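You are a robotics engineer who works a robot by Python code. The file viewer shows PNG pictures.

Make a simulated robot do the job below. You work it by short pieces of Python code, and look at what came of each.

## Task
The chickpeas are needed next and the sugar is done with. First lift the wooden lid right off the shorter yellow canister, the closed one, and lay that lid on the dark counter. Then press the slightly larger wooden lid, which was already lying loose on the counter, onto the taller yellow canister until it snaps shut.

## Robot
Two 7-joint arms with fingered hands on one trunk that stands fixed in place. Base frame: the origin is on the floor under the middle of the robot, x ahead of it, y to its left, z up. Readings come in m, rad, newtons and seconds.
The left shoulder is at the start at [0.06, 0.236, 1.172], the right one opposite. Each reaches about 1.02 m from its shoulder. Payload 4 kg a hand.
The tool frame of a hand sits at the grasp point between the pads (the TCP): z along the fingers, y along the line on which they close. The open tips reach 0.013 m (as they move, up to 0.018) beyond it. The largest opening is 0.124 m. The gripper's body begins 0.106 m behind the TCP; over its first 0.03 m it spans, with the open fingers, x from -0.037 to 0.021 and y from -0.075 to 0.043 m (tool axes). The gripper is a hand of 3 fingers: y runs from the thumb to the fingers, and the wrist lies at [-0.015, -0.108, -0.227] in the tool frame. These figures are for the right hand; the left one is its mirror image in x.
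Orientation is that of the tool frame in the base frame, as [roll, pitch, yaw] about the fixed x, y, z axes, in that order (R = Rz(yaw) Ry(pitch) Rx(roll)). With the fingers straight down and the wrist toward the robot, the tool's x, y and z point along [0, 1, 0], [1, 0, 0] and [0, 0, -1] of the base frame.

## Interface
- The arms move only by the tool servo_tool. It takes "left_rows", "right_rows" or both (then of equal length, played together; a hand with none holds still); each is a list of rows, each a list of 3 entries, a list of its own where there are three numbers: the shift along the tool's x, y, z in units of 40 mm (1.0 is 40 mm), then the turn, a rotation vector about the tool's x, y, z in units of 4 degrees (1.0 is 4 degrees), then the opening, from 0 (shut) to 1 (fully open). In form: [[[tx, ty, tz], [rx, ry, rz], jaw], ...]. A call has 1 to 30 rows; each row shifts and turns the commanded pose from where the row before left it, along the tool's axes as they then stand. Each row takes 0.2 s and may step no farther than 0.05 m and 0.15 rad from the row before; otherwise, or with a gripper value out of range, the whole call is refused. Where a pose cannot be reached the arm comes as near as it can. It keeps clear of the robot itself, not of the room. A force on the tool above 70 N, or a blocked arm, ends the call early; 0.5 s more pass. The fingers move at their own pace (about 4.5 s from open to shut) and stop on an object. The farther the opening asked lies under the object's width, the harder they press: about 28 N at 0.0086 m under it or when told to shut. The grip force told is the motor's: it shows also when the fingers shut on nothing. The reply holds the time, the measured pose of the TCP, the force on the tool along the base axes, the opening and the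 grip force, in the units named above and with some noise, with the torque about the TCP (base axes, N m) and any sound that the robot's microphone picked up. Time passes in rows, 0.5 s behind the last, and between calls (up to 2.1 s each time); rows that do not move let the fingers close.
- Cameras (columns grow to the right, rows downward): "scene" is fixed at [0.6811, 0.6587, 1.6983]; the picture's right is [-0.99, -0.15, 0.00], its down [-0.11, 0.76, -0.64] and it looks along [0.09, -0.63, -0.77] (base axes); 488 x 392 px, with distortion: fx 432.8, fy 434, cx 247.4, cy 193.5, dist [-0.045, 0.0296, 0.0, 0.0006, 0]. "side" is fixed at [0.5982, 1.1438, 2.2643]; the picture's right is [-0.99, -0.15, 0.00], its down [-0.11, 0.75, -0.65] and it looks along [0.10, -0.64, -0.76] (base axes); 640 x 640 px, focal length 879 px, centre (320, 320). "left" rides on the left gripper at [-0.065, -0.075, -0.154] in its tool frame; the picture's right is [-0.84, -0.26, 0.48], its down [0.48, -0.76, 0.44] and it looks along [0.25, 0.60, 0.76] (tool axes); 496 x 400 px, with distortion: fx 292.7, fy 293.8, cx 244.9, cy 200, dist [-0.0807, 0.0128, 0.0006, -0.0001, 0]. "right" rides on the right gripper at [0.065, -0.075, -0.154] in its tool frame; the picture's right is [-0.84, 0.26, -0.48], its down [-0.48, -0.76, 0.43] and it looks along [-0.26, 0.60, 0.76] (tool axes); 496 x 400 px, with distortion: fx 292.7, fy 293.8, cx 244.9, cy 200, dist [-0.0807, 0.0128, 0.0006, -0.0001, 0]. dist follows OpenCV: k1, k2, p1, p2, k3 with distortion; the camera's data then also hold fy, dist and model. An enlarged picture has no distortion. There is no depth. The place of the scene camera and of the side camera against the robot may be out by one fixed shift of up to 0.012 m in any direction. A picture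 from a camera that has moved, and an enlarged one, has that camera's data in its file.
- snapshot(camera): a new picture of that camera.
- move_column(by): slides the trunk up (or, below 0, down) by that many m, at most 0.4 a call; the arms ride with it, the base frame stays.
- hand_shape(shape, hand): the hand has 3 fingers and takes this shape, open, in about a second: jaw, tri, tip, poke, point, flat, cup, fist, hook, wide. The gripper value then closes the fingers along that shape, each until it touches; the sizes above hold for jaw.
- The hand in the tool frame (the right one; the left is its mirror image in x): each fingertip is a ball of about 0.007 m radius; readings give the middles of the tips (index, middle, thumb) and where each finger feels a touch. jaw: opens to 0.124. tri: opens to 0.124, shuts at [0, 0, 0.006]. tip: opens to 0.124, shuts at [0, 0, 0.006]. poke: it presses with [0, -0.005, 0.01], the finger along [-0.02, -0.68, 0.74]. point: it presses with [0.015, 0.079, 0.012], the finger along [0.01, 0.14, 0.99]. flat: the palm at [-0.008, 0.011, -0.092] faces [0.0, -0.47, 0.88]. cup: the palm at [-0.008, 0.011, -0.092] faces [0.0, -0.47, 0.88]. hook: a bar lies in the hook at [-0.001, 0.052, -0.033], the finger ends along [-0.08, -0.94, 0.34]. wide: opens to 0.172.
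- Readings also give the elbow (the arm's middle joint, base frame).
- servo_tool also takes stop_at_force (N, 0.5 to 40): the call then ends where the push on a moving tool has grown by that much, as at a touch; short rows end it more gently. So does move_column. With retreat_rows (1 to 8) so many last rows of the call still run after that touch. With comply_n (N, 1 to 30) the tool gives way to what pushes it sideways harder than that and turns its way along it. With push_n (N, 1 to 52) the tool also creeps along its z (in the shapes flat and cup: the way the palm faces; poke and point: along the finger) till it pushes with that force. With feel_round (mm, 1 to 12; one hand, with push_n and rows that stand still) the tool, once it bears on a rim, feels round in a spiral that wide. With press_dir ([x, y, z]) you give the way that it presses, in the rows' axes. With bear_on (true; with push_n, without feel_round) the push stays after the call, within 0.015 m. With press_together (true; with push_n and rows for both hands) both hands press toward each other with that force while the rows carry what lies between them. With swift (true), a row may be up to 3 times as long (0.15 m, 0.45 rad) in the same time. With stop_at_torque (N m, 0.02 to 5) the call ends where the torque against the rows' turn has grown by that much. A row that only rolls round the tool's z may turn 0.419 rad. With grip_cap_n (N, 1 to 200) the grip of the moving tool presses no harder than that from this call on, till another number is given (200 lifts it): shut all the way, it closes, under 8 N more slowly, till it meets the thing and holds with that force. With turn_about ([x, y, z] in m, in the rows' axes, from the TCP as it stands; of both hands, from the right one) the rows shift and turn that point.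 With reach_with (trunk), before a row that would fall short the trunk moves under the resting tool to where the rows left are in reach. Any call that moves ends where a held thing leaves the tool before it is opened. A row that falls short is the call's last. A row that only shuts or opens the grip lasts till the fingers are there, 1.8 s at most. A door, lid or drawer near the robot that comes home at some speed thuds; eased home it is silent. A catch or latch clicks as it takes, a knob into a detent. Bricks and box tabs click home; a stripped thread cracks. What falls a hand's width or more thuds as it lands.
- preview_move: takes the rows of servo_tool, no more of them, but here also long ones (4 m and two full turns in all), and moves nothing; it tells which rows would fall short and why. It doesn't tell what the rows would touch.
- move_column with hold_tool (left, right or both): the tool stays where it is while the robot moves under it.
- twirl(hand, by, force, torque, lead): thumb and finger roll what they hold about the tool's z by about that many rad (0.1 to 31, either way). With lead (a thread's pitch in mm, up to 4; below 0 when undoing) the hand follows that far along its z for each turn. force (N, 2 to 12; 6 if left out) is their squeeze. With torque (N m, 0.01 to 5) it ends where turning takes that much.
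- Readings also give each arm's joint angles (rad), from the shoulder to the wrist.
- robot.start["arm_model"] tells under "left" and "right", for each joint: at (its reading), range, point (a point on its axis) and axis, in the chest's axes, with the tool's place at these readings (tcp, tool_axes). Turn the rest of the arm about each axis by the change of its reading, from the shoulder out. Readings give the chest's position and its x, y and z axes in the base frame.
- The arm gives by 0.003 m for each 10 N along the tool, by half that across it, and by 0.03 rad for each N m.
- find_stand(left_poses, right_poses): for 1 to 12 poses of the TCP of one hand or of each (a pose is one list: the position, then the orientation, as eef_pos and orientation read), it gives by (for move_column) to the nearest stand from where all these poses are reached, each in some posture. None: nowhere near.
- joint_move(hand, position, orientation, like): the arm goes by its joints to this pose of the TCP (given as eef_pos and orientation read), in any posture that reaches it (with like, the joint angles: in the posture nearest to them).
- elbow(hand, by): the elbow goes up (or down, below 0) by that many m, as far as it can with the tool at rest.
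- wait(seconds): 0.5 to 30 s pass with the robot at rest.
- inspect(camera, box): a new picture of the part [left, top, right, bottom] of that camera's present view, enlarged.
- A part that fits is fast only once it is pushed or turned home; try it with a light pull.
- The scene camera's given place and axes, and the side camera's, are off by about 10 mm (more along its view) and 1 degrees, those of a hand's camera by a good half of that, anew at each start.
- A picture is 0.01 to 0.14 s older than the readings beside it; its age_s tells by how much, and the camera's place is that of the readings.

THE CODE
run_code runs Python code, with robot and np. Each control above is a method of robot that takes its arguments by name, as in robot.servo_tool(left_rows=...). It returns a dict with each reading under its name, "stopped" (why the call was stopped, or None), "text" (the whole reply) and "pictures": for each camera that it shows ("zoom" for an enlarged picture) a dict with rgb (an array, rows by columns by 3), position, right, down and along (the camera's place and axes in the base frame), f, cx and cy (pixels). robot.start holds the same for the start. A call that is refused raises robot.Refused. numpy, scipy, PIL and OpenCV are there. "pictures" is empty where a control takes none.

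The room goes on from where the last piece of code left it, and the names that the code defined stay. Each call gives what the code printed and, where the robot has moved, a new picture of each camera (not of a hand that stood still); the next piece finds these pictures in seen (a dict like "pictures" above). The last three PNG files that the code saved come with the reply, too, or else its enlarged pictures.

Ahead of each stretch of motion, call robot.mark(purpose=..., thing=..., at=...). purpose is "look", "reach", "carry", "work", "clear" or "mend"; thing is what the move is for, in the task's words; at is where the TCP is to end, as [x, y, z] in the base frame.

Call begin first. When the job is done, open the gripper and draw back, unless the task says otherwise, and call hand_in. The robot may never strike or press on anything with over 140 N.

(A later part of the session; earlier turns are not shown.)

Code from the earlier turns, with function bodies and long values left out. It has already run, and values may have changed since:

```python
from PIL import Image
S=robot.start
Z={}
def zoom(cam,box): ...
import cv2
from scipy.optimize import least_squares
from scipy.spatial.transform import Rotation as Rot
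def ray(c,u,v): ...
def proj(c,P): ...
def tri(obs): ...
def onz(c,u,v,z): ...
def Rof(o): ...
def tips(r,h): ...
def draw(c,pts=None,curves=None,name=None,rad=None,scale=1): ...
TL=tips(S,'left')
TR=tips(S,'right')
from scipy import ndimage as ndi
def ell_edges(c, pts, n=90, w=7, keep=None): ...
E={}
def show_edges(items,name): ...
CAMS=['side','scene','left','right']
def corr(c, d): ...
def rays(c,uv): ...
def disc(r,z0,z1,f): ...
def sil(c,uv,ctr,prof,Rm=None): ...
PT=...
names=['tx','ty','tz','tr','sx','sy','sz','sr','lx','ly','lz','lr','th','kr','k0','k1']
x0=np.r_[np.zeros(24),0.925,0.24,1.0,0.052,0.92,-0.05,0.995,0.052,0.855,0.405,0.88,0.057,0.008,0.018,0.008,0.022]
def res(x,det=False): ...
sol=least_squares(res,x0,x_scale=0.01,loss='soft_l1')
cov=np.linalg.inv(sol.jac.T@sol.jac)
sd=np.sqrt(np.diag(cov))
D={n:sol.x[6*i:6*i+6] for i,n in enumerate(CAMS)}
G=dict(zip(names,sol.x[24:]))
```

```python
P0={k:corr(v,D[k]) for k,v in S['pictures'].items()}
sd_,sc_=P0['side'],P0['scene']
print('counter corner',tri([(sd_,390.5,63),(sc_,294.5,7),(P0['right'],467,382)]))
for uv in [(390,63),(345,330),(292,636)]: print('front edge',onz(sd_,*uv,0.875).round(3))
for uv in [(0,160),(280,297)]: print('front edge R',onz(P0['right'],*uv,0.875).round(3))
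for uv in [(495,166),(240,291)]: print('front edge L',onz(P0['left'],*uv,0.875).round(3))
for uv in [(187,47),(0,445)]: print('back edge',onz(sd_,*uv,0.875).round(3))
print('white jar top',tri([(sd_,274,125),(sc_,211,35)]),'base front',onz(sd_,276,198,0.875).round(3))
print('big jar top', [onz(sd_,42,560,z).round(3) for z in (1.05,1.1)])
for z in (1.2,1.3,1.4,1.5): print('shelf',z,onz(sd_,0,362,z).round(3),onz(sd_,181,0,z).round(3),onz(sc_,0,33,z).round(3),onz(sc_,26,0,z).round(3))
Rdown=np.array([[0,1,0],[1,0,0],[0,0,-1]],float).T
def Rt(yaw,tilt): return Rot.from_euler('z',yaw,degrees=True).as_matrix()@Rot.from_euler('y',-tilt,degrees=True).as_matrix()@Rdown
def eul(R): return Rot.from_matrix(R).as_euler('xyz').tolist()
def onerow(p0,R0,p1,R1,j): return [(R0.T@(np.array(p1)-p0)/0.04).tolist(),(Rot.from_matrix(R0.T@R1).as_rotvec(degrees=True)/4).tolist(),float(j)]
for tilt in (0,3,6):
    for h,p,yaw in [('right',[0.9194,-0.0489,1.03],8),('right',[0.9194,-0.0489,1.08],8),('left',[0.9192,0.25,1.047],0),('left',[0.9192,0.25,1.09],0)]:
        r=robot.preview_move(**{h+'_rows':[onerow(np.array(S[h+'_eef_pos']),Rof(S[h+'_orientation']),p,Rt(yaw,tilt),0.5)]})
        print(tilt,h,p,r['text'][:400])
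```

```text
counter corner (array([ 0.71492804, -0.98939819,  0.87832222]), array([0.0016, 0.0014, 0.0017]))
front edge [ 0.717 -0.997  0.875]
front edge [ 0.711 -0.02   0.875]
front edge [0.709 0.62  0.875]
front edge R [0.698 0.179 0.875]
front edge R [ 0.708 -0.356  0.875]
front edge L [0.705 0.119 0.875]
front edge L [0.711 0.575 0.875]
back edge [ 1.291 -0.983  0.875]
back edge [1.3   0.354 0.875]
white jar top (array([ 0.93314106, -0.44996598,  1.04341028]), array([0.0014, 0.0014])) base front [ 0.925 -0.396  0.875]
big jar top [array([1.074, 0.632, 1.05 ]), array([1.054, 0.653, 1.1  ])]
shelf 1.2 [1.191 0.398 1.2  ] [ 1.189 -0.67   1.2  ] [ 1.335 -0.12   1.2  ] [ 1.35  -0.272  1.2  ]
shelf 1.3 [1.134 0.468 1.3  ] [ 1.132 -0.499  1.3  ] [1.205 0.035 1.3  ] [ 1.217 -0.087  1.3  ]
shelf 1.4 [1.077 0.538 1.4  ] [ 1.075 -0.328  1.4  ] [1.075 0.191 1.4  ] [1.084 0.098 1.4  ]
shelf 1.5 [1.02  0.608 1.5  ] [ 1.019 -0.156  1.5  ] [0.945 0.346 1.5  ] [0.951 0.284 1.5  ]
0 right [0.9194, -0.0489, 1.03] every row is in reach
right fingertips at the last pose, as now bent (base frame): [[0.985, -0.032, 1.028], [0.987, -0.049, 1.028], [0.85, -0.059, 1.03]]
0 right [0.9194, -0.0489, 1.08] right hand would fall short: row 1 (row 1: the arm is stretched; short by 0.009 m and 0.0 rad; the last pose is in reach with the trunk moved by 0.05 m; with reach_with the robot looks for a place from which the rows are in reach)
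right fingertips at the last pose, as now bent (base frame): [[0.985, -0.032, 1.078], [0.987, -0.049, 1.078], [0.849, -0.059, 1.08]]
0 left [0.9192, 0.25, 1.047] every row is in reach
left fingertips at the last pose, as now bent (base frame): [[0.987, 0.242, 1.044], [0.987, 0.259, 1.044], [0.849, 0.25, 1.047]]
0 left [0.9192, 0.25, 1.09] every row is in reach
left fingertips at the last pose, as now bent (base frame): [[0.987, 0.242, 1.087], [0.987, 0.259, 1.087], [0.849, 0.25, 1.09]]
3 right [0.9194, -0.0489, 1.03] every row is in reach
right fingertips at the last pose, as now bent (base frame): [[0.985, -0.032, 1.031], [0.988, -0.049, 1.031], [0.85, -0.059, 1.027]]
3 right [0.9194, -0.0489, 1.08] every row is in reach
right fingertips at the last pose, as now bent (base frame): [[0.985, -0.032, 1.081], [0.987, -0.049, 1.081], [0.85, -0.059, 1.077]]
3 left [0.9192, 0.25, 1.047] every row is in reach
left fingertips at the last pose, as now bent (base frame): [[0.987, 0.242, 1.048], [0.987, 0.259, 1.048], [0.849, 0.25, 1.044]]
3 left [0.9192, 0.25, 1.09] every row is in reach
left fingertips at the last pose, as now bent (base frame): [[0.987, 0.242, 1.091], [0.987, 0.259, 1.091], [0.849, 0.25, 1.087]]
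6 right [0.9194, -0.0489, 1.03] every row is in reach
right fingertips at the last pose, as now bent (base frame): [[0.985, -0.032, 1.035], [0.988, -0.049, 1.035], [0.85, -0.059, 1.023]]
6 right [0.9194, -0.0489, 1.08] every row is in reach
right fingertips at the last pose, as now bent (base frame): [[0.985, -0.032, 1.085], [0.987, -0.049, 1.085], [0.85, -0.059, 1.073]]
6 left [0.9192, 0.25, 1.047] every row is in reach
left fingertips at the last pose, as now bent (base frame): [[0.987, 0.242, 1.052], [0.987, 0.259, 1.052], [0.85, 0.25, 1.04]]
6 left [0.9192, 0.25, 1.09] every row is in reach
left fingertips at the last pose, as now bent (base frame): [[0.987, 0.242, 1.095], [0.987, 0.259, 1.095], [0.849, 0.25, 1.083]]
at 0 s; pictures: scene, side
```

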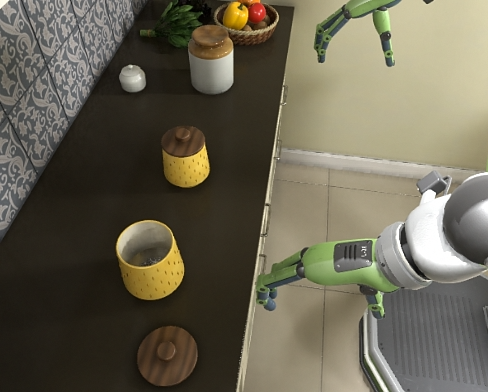

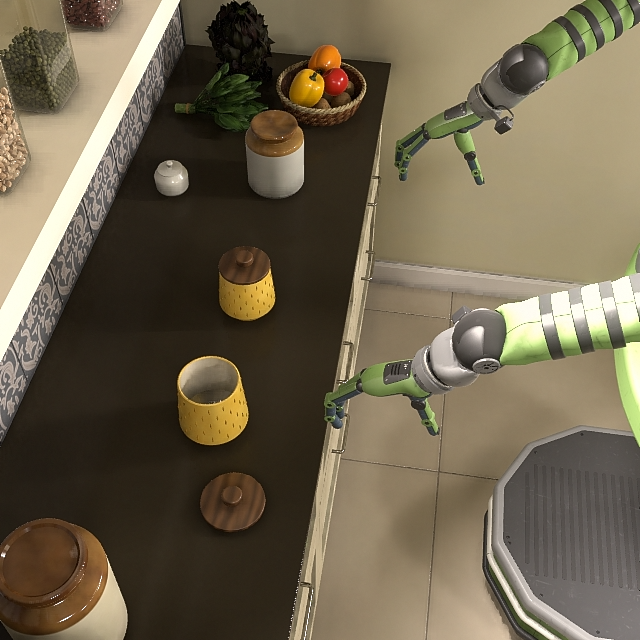

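```python
from scipy.spatial.transform import Slerp
from scipy.special import comb
CMD={h:[np.array(S[h+'_eef_pos']),Rof(S[h+'_orientation']),1.0] for h in('left','right')}
def bez(P,n,ease=True):
    P=np.array(P,float);k=len(P)-1;t=np.linspace(0,1,400)[:,None]
    C=sum(comb(k,i)*t**i*(1-t)**(k-i)*P[i] for i in range(k+1))
    L=np.r_[0,np.cumsum(np.linalg.norm(np.diff(C,axis=0),axis=1))]
    u=np.arange(1,n+1)/n;s=(0.75*(3*u**2-2*u**3)+0.25*u) if ease else u
    if L[-1]<1e-9: return np.repeat(P[:1],n,0),s
    return np.stack([np.interp(s*L[-1],L,C[:,i]) for i in range(3)],1),s
def mkrows(h,ps,Rs,js):
    p,R,j=CMD[h];rows=[]
    for p1,R1,j1 in zip(ps,Rs,js): rows.append(onerow(p,R,p1,R1,j1));p,R,j=np.array(p1),R1,j1
    return rows,[p,R,float(j)]
def plan(h,pts,n,R1=None,j1=None,ease=True):
    p,R,j=CMD[h];R1=R if R1 is None else R1;j1=j if j1 is None else j1
    ps,s=bez([p]+list(pts),n,ease)
    Rs=Slerp([0,1],Rot.from_matrix([R,R1]))(np.clip(s,0,1)).as_matrix()
    js=j+(j1-j)*np.arange(1,n+1)/n if np.isscalar(j1) else j1
    return mkrows(h,ps,Rs,js)
def brief(r,h):
    print('\n'.join(l for l in r['text'].split('\n') if not l.startswith(('right_' if h=='left' else 'left_','chest axes'))))
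def go(h,pl,**kw):
    global last
    rows,end=pl
    last=r=robot.servo_tool(**{h+'_rows':rows},**kw)
    CMD[h]=end if not r['stopped'] else [np.array(r[h+'_eef_pos']),Rof(r[h+'_orientation']),end[2]]
    brief(r,h);print('aim',end[0].round(4),np.round(eul(end[1]),3));return r
RS=Rt(10,4)
tgt=np.array([G['sx']-0.0014,G['sy'],1.06])
pl=plan('right',[[0.78,-0.08,1.19],[0.905,-0.052,1.13],tgt],14,RS,0.52)
print(max(np.linalg.norm(r[0]) for r in pl[0])*0.04)
pv=robot.preview_move(right_rows=pl[0])['text'];print(pv)
if pv.startswith('every row'):
    robot.mark(purpose='reach',thing='wooden lid of the shorter yellow canister',at=tgt.tolist())
    r=go('right',pl)
```

```text
0.04081789668154563
every row is in reach
right fingertips at the last pose, as now bent (base frame): [[0.983, -0.029, 1.063], [0.986, -0.046, 1.063], [0.849, -0.061, 1.056]]
t: 4.5
right_eef_pos: [0.9155, -0.0496, 1.0624]
right_orientation: [3.074, 0.005, 1.745]
right_contact_force: [-0.6, 1.2, -1.3]
right_ft_torque: [0.0, -0.03, 0.03]
right_gripper_width: 0.0643
right_finger_force: 0.0
right_shape: jaw
right_fingertips: [[0.0073, 0.0397, 0.0046], [-0.0086, 0.0387, 0.005], [-0.0002, -0.0411, 0.0058]]
right_joint angles: [-0.206, 1.211, 0.115, 0.599, -0.613, 0.737, 0.239]
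right_elbow: [0.4364, -0.1899, 1.2958]
right joints allow a turn about the tool's z of: [0.524, -0.349]
trunk travel left (down, up): [-0.535, 0.055]
chest position: [0.0022, 0.0009, 1.17]
aim [ 0.918  -0.0489  1.06  ] [3.072 0.    1.745]
at 4 s; pictures: scene, right, side
```

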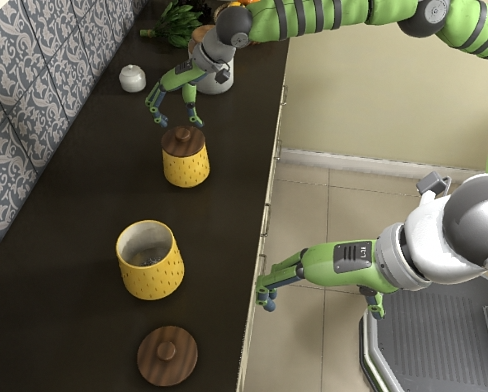

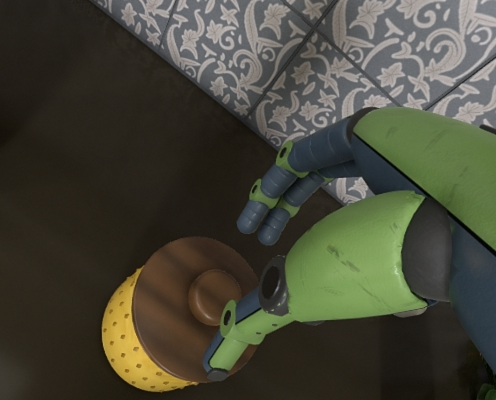

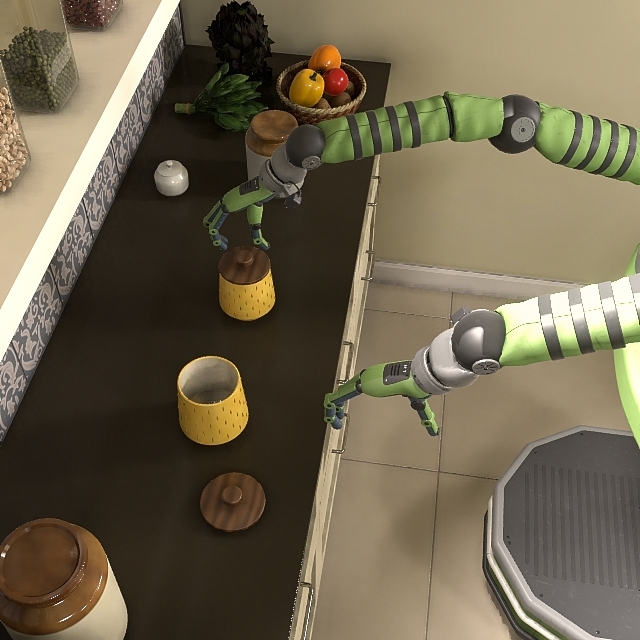

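```python
def circ(c,r,n=60):
    t=np.linspace(0,2*np.pi,n,endpoint=False);return np.array(c)+r*np.c_[np.cos(t),np.sin(t),0*t]
def lidcurves(c,r):
    c=np.array(c);return [circ(c-[0,0,.001],r-.0005),circ(c-[0,0,.0075],r-.0005),circ(c+[0,0,.0207],.017,30),circ(c+[0,0,.0085],.017,30)]
r1=last
Z['right_s2']=zoom('right',[90,195,310,400]);Z['side_s2']=zoom('side',[190,195,300,305])
T=tips(last,'right');cs=[G['sx'],G['sy'],G['sz']]
draw(corr(Z['right_s2'],D['right']),T,lidcurves(cs,G['sr']),'r2.png',0.007,2)
draw(corr(Z['side_s2'],D['side']),T,lidcurves(cs,G['sr']),'s2.png',0.007);
```

```text
at 4 s; pictures: r2.png, s2.png
```

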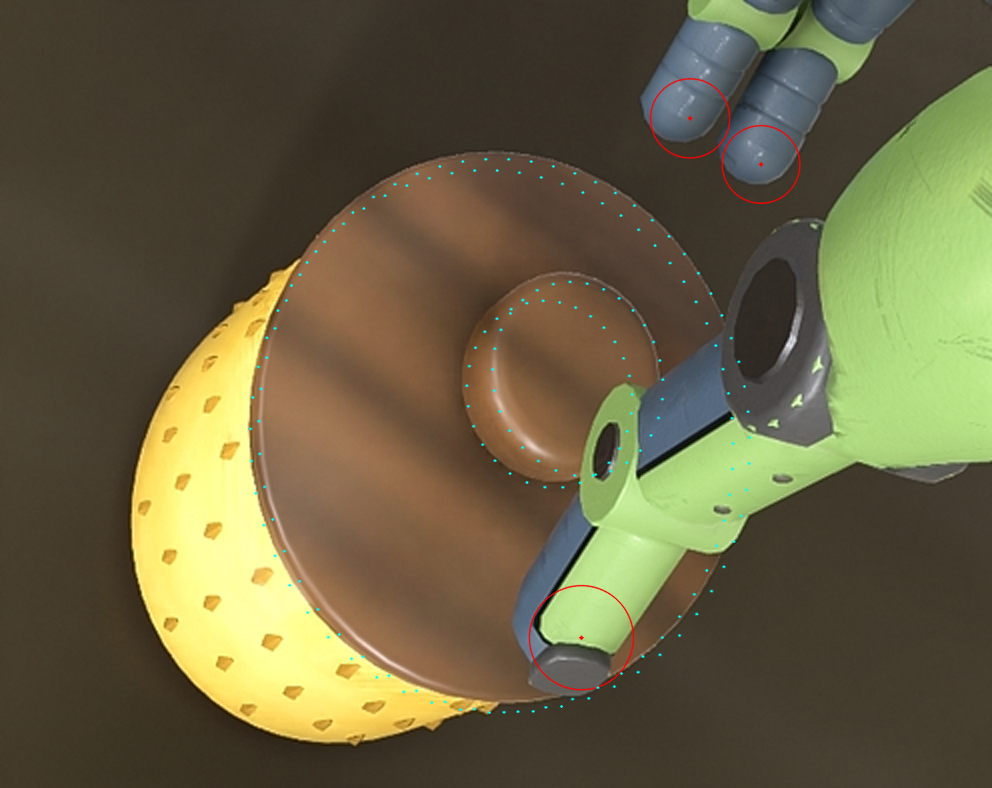

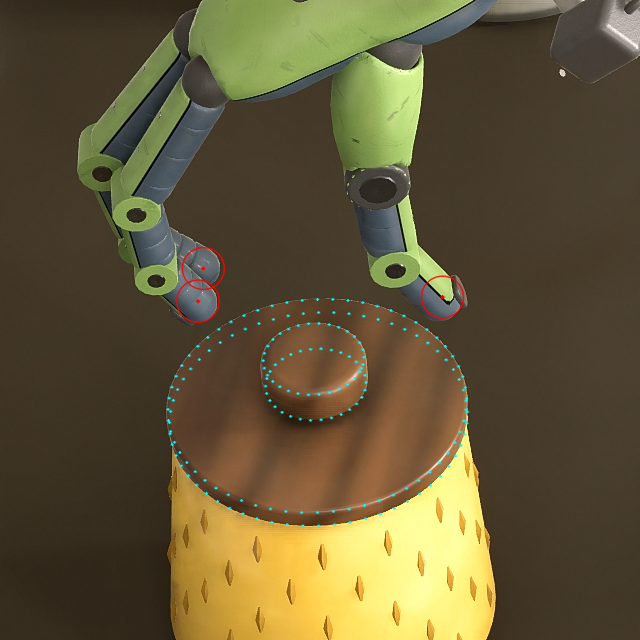

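```python
CMD['right'][0]=np.array(last['right_eef_pos'])
yh=np.array([np.cos(np.radians(10)),np.sin(np.radians(10)),0])
tgt=np.array([G['sx'],G['sy'],1.0222])-0.003*yh
robot.mark(purpose='reach',thing='wooden lid of the shorter yellow canister',at=tgt.tolist())
r=go('right',plan('right',[tgt],6,None,0.43))
Z['right_s3']=zoom('right',[110,170,330,345]);Z['side_s3']=zoom('side',[190,200,300,310])
T=tips(last,'right')
draw(corr(Z['right_s3'],D['right']),T,lidcurves(cs,G['sr']),'r3.png',0.007,2)
draw(corr(Z['side_s3'],D['side']),T,None,'s3.png',0.007);
```

```text
t: 6.2
right_eef_pos: [0.918, -0.0494, 1.0232]
right_orientation: [3.074, 0.003, 1.745]
right_contact_force: [0.1, -0.6, 0.2]
right_ft_torque: [0.03, -0.01, 0.0]
right_gripper_width: 0.0533
right_finger_force: 0.2
right_shape: jaw
right_fingertips: [[0.0075, 0.0342, 0.0049], [-0.0088, 0.0346, 0.0054], [0.0002, -0.0352, 0.0066]]
right_joint angles: [-0.194, 1.239, 0.093, 0.644, -0.62, 0.663, 0.267]
right_elbow: [0.441, -0.1936, 1.2846]
right joints allow a turn about the tool's z of: [0.524, -0.349]
trunk travel left (down, up): [-0.535, 0.055]
chest position: [0.0022, 0.0009, 1.17]
aim [ 0.9164 -0.0495  1.0222] [3.072 0.    1.745]
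at 6 s; pictures: scene, right, side, r3.png, s3.png
```

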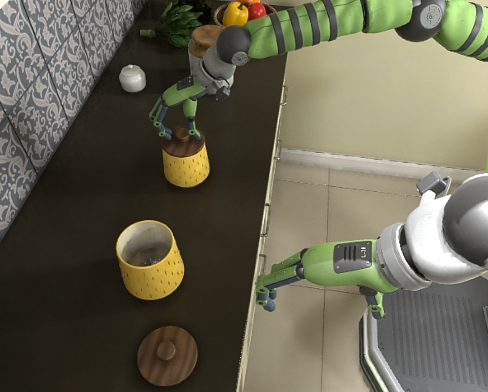

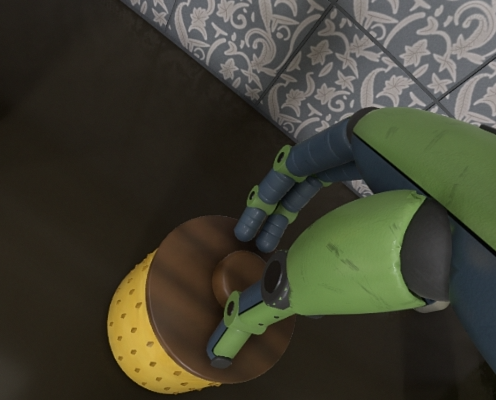

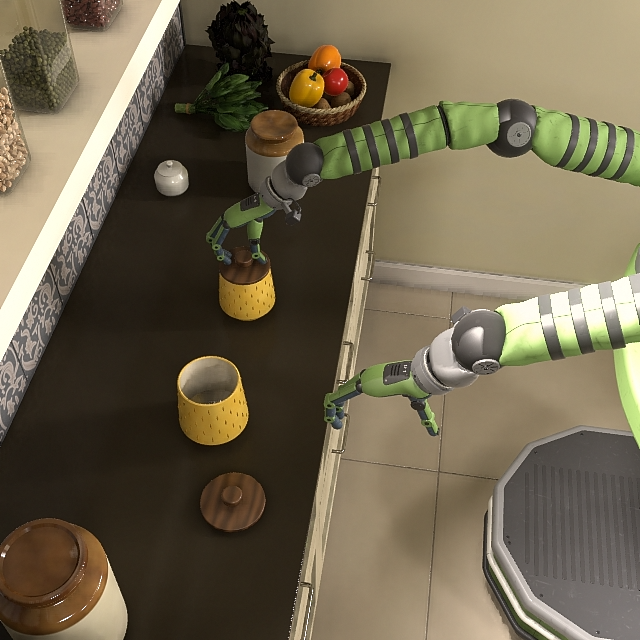

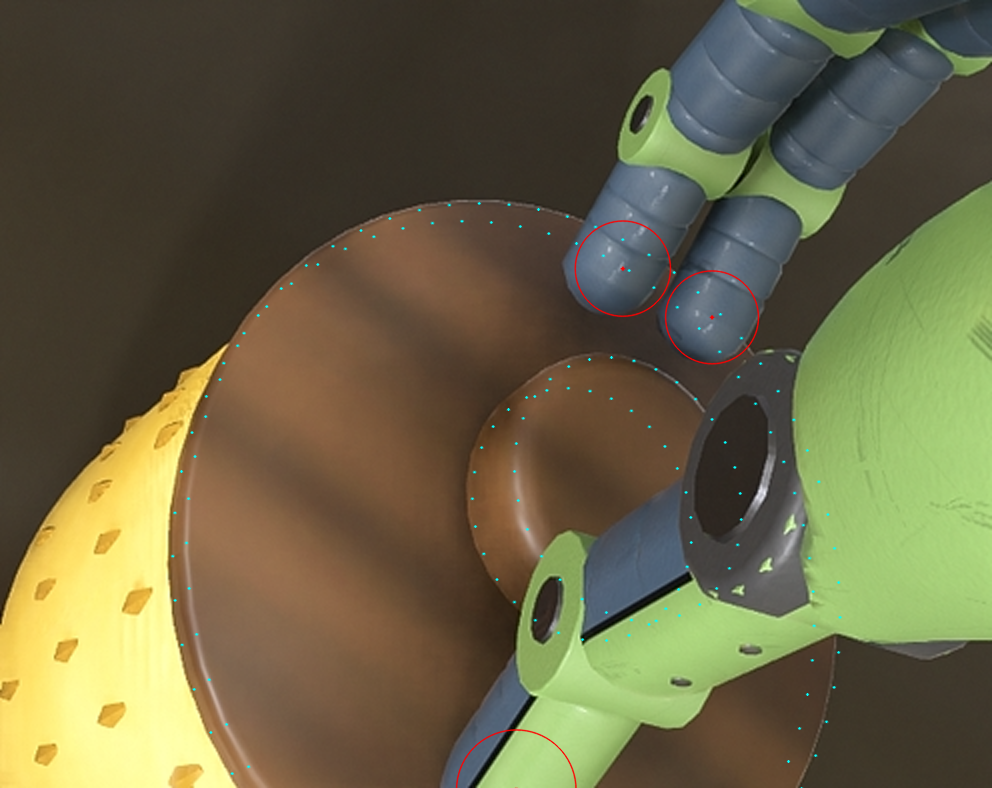

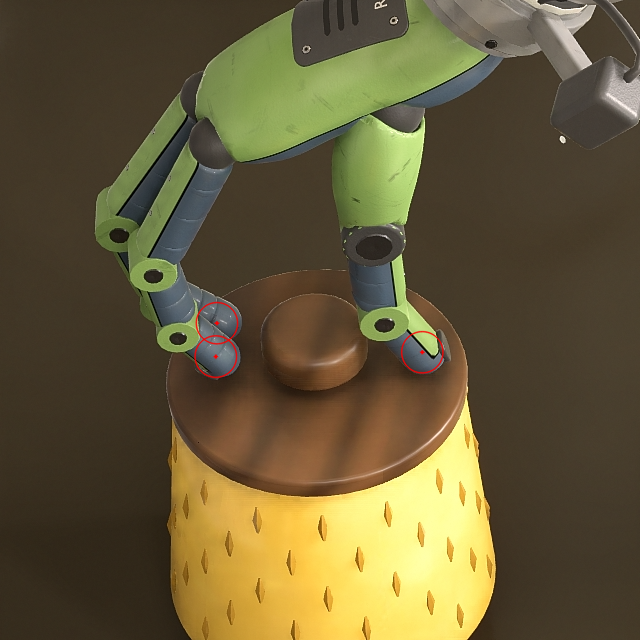

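```python
CMD['right'][0]=np.array([0.9175,-0.0494,1.0228])
tgt=np.array([0.9165,-0.0494,1.0222])
robot.mark(purpose='reach',thing='wooden lid of the shorter yellow canister',at=tgt.tolist())
r=go('right',mkrows('right',[tgt]*4,[RS]*4,[0.38,0.15,0.15,0.15]))
Z['right_s4']=zoom('right',[110,190,350,390]);Z['side_s4']=zoom('side',[190,215,300,325])
T=tips(last,'right')
draw(corr(Z['right_s4'],D['right']),T,lidcurves(cs,G['sr']),'r4.png',0.007,2)
draw(corr(Z['side_s4'],D['side']),T,lidcurves(cs,G['sr'])[:2],'s4.png',0.007);
```

```text
t: 7.4
right_eef_pos: [0.9172, -0.0481, 1.0242]
right_orientation: [3.069, 0.003, 1.744]
right_contact_force: [-1.9, -0.5, 4.1]
right_mean force: [-2.74, -0.13, 4.22]
right_ft_torque: [0.04, -0.14, 0.0]
right_gripper_width: 0.0327
right_finger_force: 28.0
right_shape: jaw
right_fingertips: [[0.008, 0.0219, 0.0031], [-0.0091, 0.0243, 0.0037], [-0.0006, -0.021, 0.0077]]
right_touch: [[0.005, 0.0193, 0.0042], [-0.0068, 0.0202, 0.006], [-0.0002, -0.0118, -0.0002]]
right_joint angles: [-0.195, 1.234, 0.089, 0.654, -0.621, 0.654, 0.274]
right_elbow: [0.4371, -0.1928, 1.2871]
right joints allow a turn about the tool's z of: [0.524, -0.349]
trunk travel left (down, up): [-0.535, 0.055]
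chest position: [0.0024, 0.0019, 1.1708]
aim [ 0.9165 -0.0494  1.0222] [3.072 0.    1.745]
at 7 s; pictures: scene, right, side, r4.png, s4.png
```

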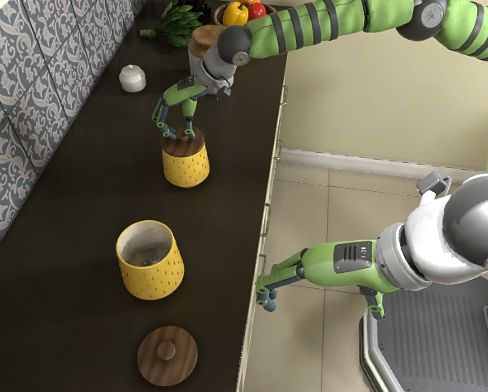

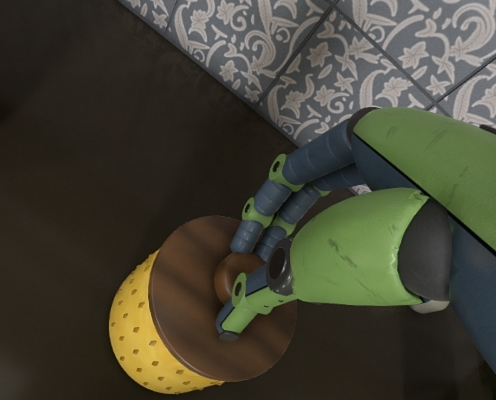

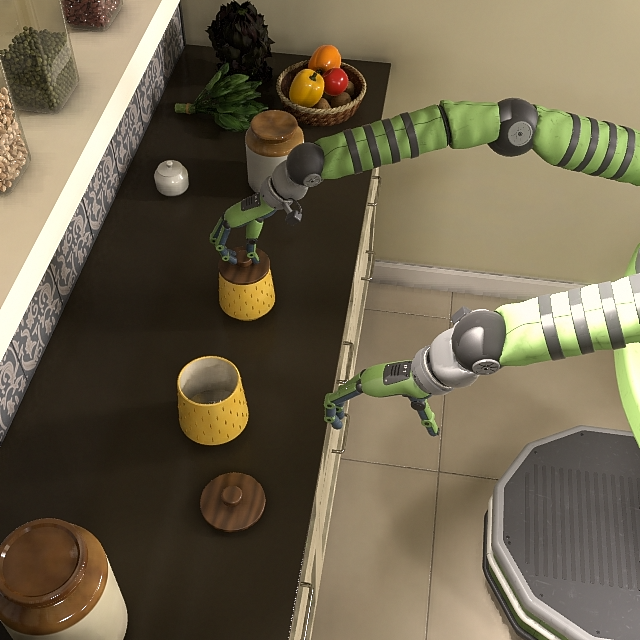

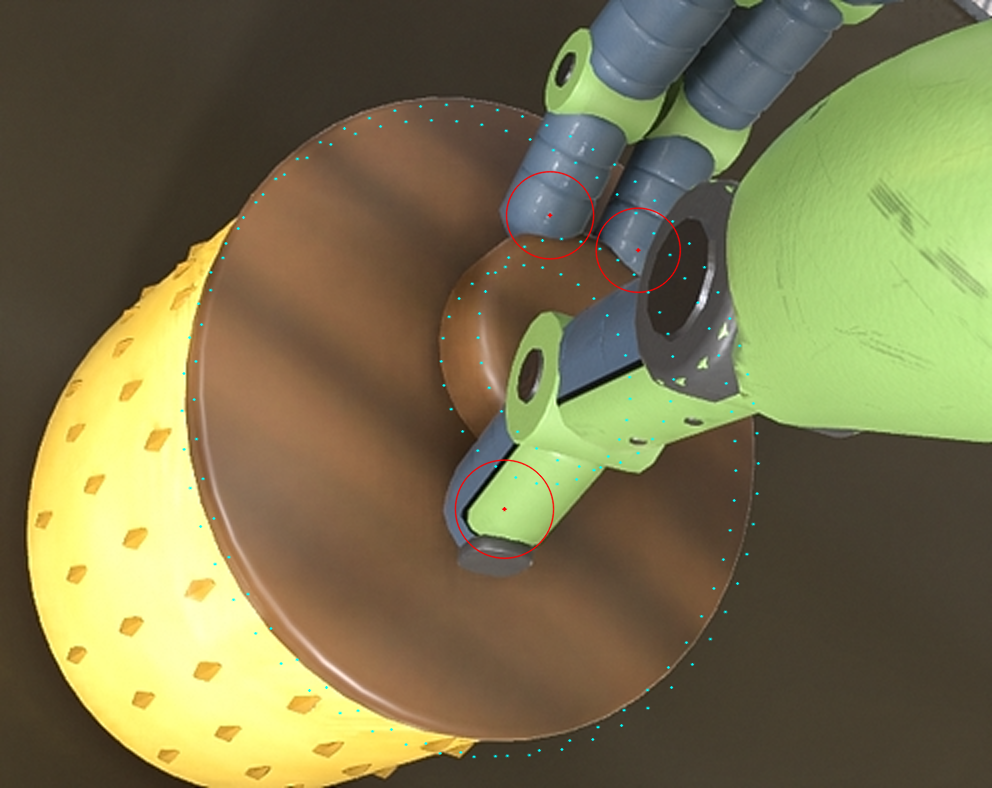

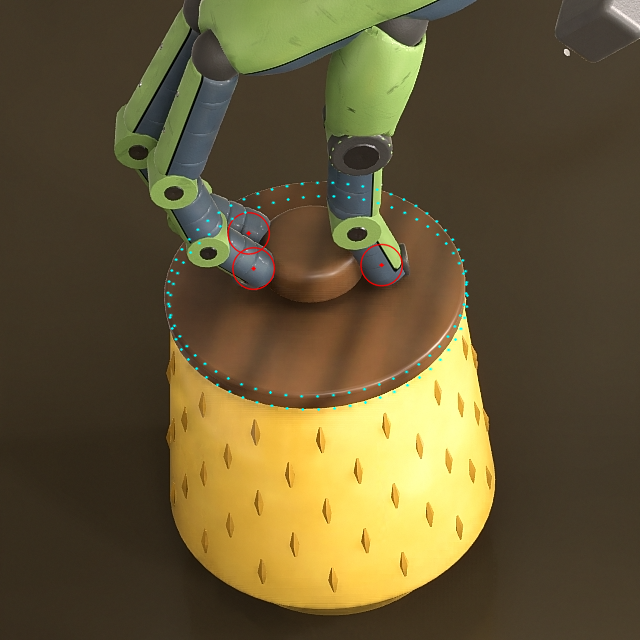

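```python
tgt=CMD['right'][0]+[-0.0008,0,0.009]
robot.mark(purpose='work',thing='wooden lid of the shorter yellow canister',at=tgt.tolist())
r=go('right',plan('right',[tgt],5,ease=False))
Z['right_s5']=zoom('right',[110,190,350,390]);Z['side_s5']=zoom('side',[190,215,300,325])
T=tips(last,'right')
draw(corr(Z['right_s5'],D['right']),T,lidcurves(cs,G['sr']),'r5.png',0.007,2)
draw(corr(Z['side_s5'],D['side']),T,lidcurves(cs,G['sr'])[:2],'s5.png',0.007);
```

```text
t: 8.9
right_eef_pos: [0.9164, -0.0486, 1.0306]
right_orientation: [3.074, 0.004, 1.745]
right_contact_force: [-0.1, 0.0, -0.5]
right_ft_torque: [0.01, 0.04, 0.01]
right_gripper_width: 0.0313
right_finger_force: 19.4
right_shape: jaw
right_fingertips: [[0.0081, 0.0228, 0.0045], [-0.0091, 0.0239, 0.0048], [0.0, -0.0208, 0.0083]]
right_touch: [[0.0065, 0.0185, 0.0057], [-0.0079, 0.0203, 0.0049], [0.0005, -0.012, 0.0006]]
right_joint angles: [-0.197, 1.223, 0.091, 0.654, -0.618, 0.668, 0.269]
right_elbow: [0.4381, -0.1958, 1.2909]
right joints allow a turn about the tool's z of: [0.524, -0.349]
trunk travel left (down, up): [-0.535, 0.055]
chest position: [0.0027, 0.0028, 1.1712]
heard: pop
aim [ 0.9157 -0.0494  1.0312] [3.072 0.    1.745]
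at 9 s; pictures: scene, right, side, r5.png, s5.png
```

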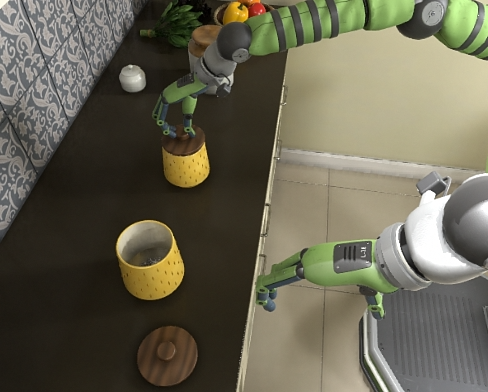

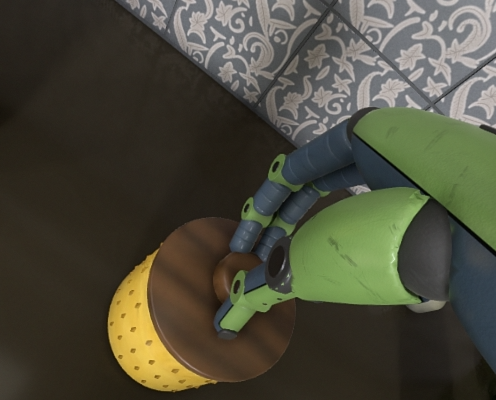

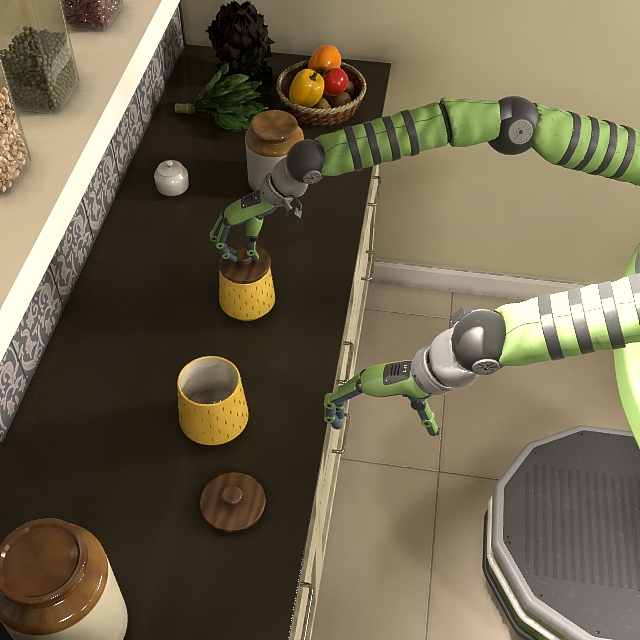

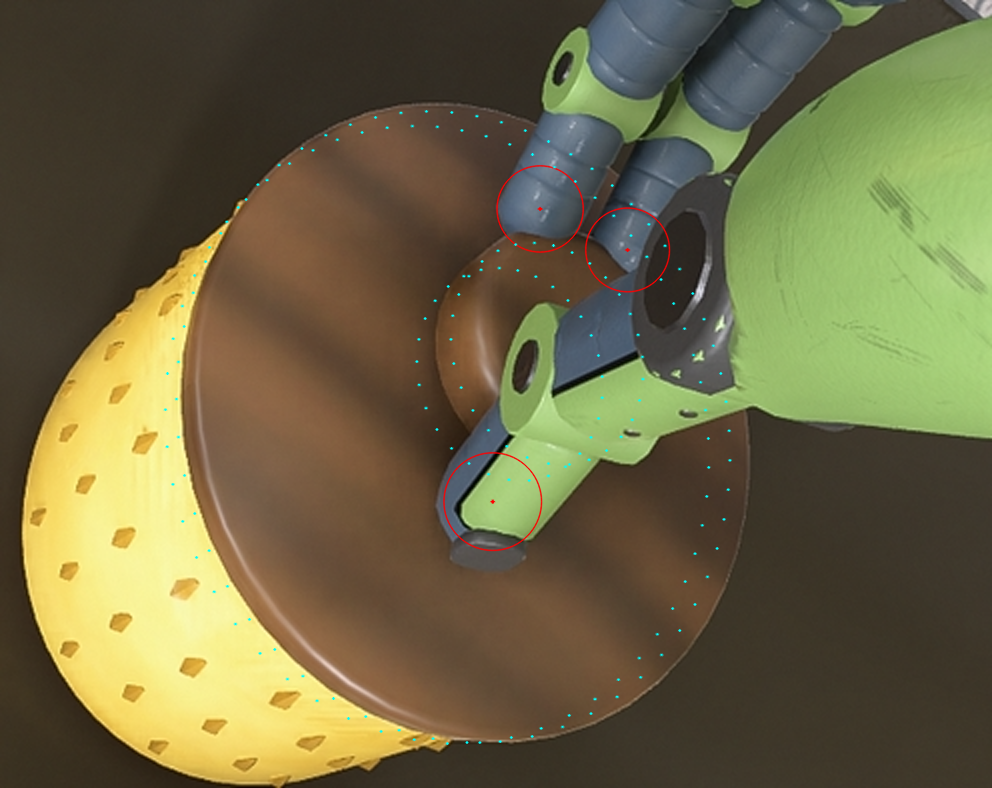

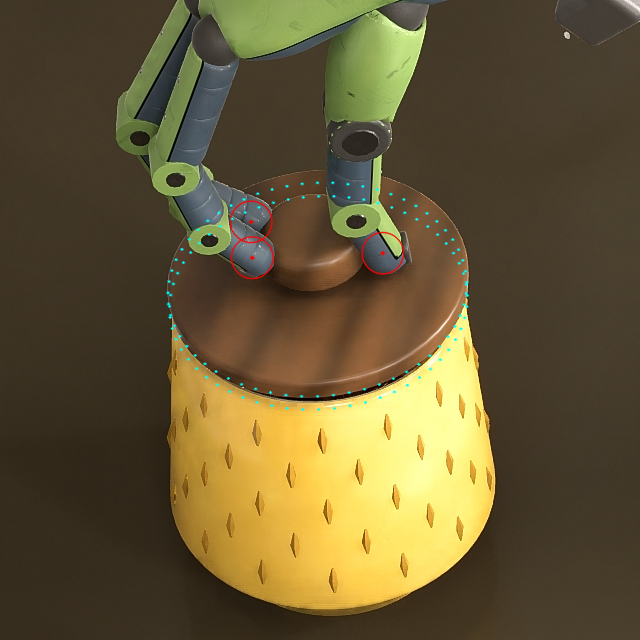

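```python
p=CMD['right'][0];q=np.array([0.84,-0.22,0.928])
pts=[p+[0,0,0.04],p+[0,0,0.07],[0.87,-0.15,1.11],[q[0],q[1],1.10],[q[0],q[1],1.03],q]
ps,_=bez([p]+pts,18)
print(np.c_[np.linalg.norm(ps[:,:2]-p[:2],axis=1),ps[:,2]].round(3).tolist())
pl=plan('right',pts,18)
pv=robot.preview_move(right_rows=pl[0])['text'];print(pv)
d=np.linalg.norm(ps[:,:2]-p[:2],axis=1)
if pv.startswith('every row') and ps[(d>0.003)&(d<0.135),2].min()>1.05:
    robot.mark(purpose='carry',thing='wooden lid of the shorter yellow canister',at=[0.84,-0.22,0.912])
    r=go('right',pl)
    Z['side_s6']=zoom('side',[215,200,345,330]);Z['right_s6']=zoom('right',[110,190,350,390])
```

```text
[[0.0, 1.038], [0.001, 1.049], [0.006, 1.063], [0.018, 1.077], [0.037, 1.086], [0.059, 1.091], [0.083, 1.092], [0.109, 1.089], [0.133, 1.08], [0.155, 1.065], [0.17, 1.045], [0.179, 1.022], [0.184, 1.0], [0.186, 0.979], [0.186, 0.961], [0.187, 0.946], [0.187, 0.935], [0.187, 0.928]]
every row is in reach
right fingertips at the last pose, as now bent (base frame): [[0.862, -0.208, 0.924], [0.866, -0.224, 0.924], [0.821, -0.223, 0.918]]
t: 13.8
right_eef_pos: [0.84, -0.2198, 0.9267]
right_orientation: [3.074, 0.004, 1.745]
right_contact_force: [-0.1, 0.2, -0.3]
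right_ft_torque: [-0.03, 0.01, 0.02]
right_gripper_width: 0.0343
right_finger_force: 19.3
right_shape: jaw
right_fingertips: [[0.0085, 0.022, 0.0035], [-0.0094, 0.0241, 0.0041], [-0.0004, -0.02, 0.0096]]
right_touch: [[0.0053, 0.0192, 0.005], [-0.0067, 0.0205, 0.0045], [0.0009, -0.0126, 0.0021]]
right_joint angles: [0.037, 0.969, -0.009, 1.299, -0.67, 0.199, 0.272]
right_elbow: [0.4086, -0.3124, 1.3498]
right joints allow a turn about the tool's z of: [1.745, -1.222]
trunk travel left (down, up): [-0.535, 0.055]
chest position: [0.0025, -0.0006, 1.1707]
aim [ 0.84  -0.22   0.928] [3.072 0.    1.745]
at 14 s; pictures: scene, right, side, 053_zoom.png, 054_zoom.png
```

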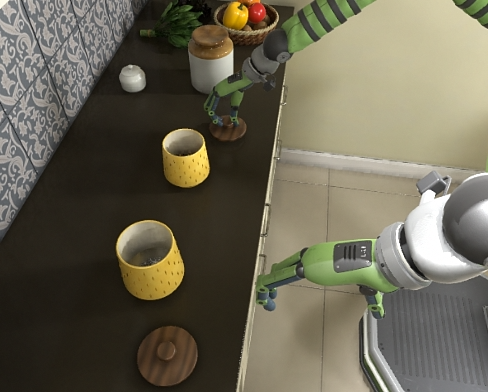

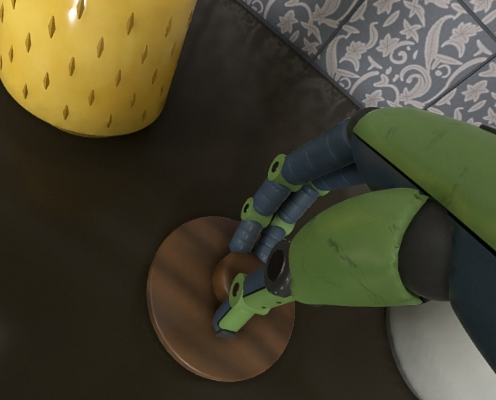

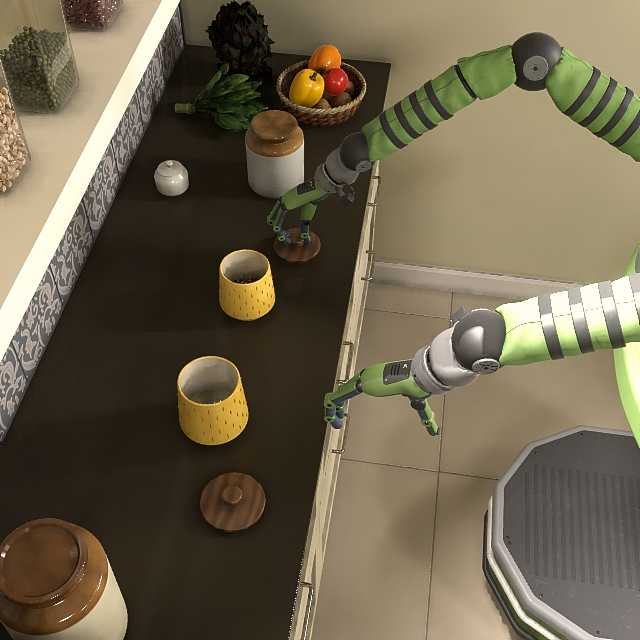

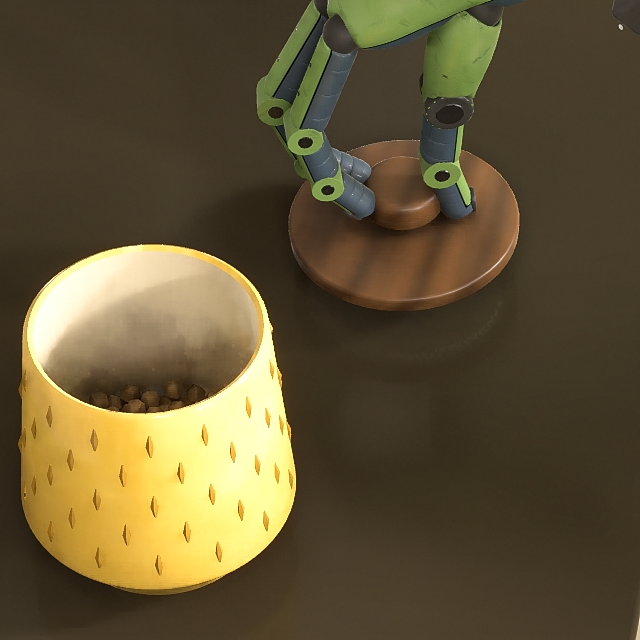

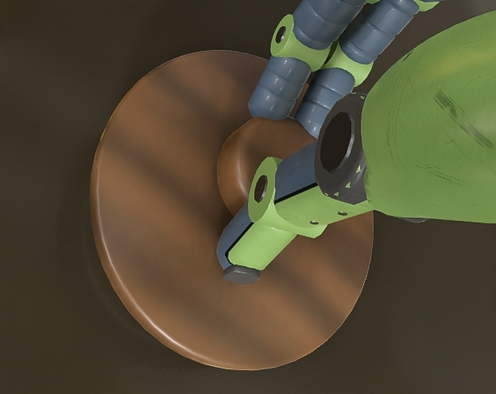

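```python
r6=last
robot.mark(purpose='carry',thing='wooden lid of the shorter yellow canister',at=[0.84,-0.22,0.911])
r=go('right',plan('right',[[0.84,-0.22,0.904]],9,ease=False),stop_at_force=3)
```

```text
t: 15.9
right_eef_pos: [0.8404, -0.22, 0.9145]
right_orientation: [3.072, 0.003, 1.745]
right_contact_force: [0.3, -0.1, 0.1]
right_ft_torque: [-0.04, -0.01, 0.01]
right_gripper_width: 0.0329
right_finger_force: 28.0
right_shape: jaw
right_fingertips: [[0.0085, 0.022, 0.0035], [-0.0094, 0.0241, 0.0041], [-0.0009, -0.0199, 0.0093]]
right_touch: [[0.0062, 0.0178, 0.0045], [-0.0071, 0.0196, 0.0064], [0.0, -0.012, -0.0005]]
right_joint angles: [0.033, 0.988, -0.024, 1.299, -0.67, 0.175, 0.278]
right_elbow: [0.4125, -0.3111, 1.3409]
right joints allow a turn about the tool's z of: [1.745, -1.222]
trunk travel left (down, up): [-0.535, 0.055]
chest position: [0.0024, -0.0006, 1.1706]
stopped in row 8 (right hand): the force on the tool changed by as much as was asked; the commanded pose now lies on the row's line, as far along as the tool got
aim [ 0.84  -0.22   0.904] [3.072 0.    1.745]
at 16 s; pictures: scene, right, side
```

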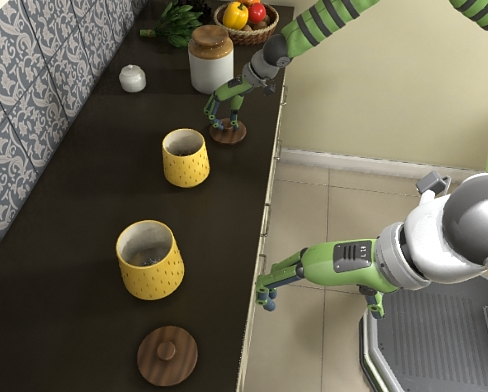

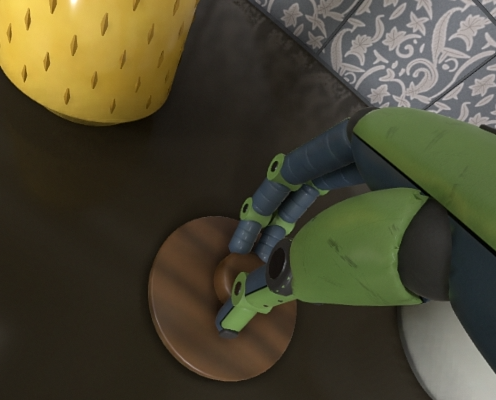

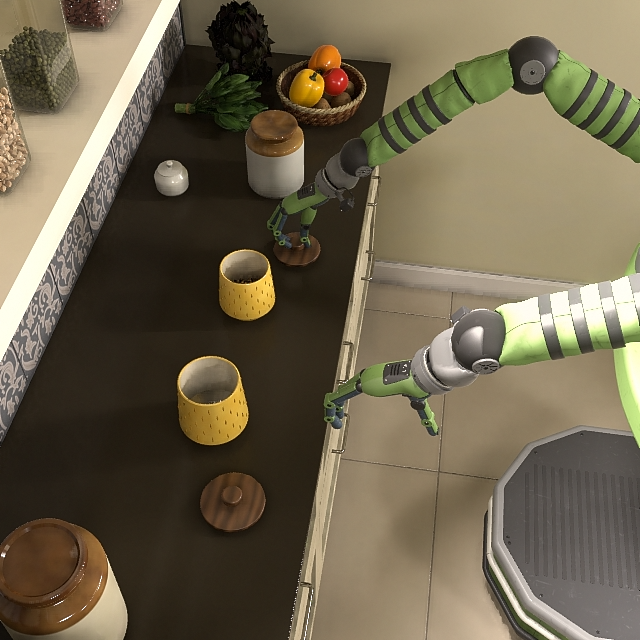

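```python
p=CMD['right'][0].copy();R=CMD['right'][1];q=np.array([0.70,-0.23,1.08])
ps,_=bez([p,p+[0,0,0.07],p+[-0.03,0,0.13],q],10)
pl=mkrows('right',[p]+list(ps),[R]*11,[0.45]+list(np.linspace(0.5,0.9,10)))
robot.mark(purpose='clear',thing='wooden lid of the shorter yellow canister',at=q.tolist())
r=go('right',pl)
RL=Rt(0,2)
CMD['left']=[np.array(r['left_eef_pos']),Rt(0,0),1.0]
tgt=np.array([G['lx']-0.0035,G['ly'],0.948])
pl=plan('left',[[0.75,0.411,1.13],[0.843,0.409,1.05],tgt],14,RL,0.52)
pv=robot.preview_move(left_rows=pl[0])['text'];print(pv)
if pv.startswith('every row') and not r['stopped']:
    robot.mark(purpose='reach',thing='larger wooden lid lying loose on the counter',at=tgt.tolist())
    r=go('left',pl)
    cl=[G['lx'],G['ly'],G['lz']]
    Z['left_l2']=zoom('left',[170,200,418,400]);Z['side_l2']=zoom('side',[170,420,290,540])
    T=tips(last,'left')
    draw(corr(Z['left_l2'],D['left']),T,lidcurves(cl,G['lr']),'l7.png',0.007,2)
    draw(corr(Z['side_l2'],D['side']),T,lidcurves(cl,G['lr'])[:2],'s7.png',0.007)
```

```text
t: 19.6
right_eef_pos: [0.6991, -0.23, 1.08]
right_orientation: [3.073, 0.004, 1.745]
right_contact_force: [0.3, 0.1, -0.5]
right_ft_torque: [-0.02, -0.02, -0.01]
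right_gripper_width: 0.1121
right_finger_force: 0.1
right_shape: jaw
right_fingertips: [[0.0083, 0.0623, 0.005], [-0.0086, 0.0627, 0.0055], [-0.0005, -0.063, 0.0039]]
right_joint angles: [-0.117, 0.456, -0.112, 1.819, -0.674, 0.206, 0.346]
right_elbow: [0.2699, -0.3304, 1.4993]
right joints allow a turn about the tool's z of: [3.316, -3.142]
trunk travel left (down, up): [-0.535, 0.055]
chest position: [0.0023, -0.001, 1.1727]
aim [ 0.7  -0.23  1.08] [3.072e+00 3.000e-03 1.745e+00]
every row is in reach
left fingertips at the last pose, as now bent (base frame): [[0.914, 0.4, 0.946], [0.914, 0.417, 0.946], [0.776, 0.408, 0.945]]
t: 23.7
left_eef_pos: [0.8449, 0.4088, 0.9486]
left_orientation: [3.112, -0.001, 1.567]
left_contact_force: [0.1, 0.5, -0.2]
left_ft_torque: [-0.02, 0.01, -0.04]
left_gripper_width: 0.0643
left_finger_force: 0.0
left_shape: jaw
left_fingertips: [[-0.0084, 0.0392, 0.005], [0.0087, 0.0393, 0.0034], [0.0001, -0.0391, 0.0061]]
left_joint angles: [0.227, 0.935, -0.061, 1.119, -0.173, 0.351, -0.232]
left_elbow: [0.394, 0.3784, 1.3384]
left joints allow a turn about the tool's z of: [0.873, -1.571]
trunk travel left (down, up): [-0.535, 0.055]
chest position: [0.0024, 0.0005, 1.1728]
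aim [0.8461 0.409  0.948 ] [3.107 0.    1.571]
at 24 s; pictures: scene, right, left, side, l7.png, s7.png
```

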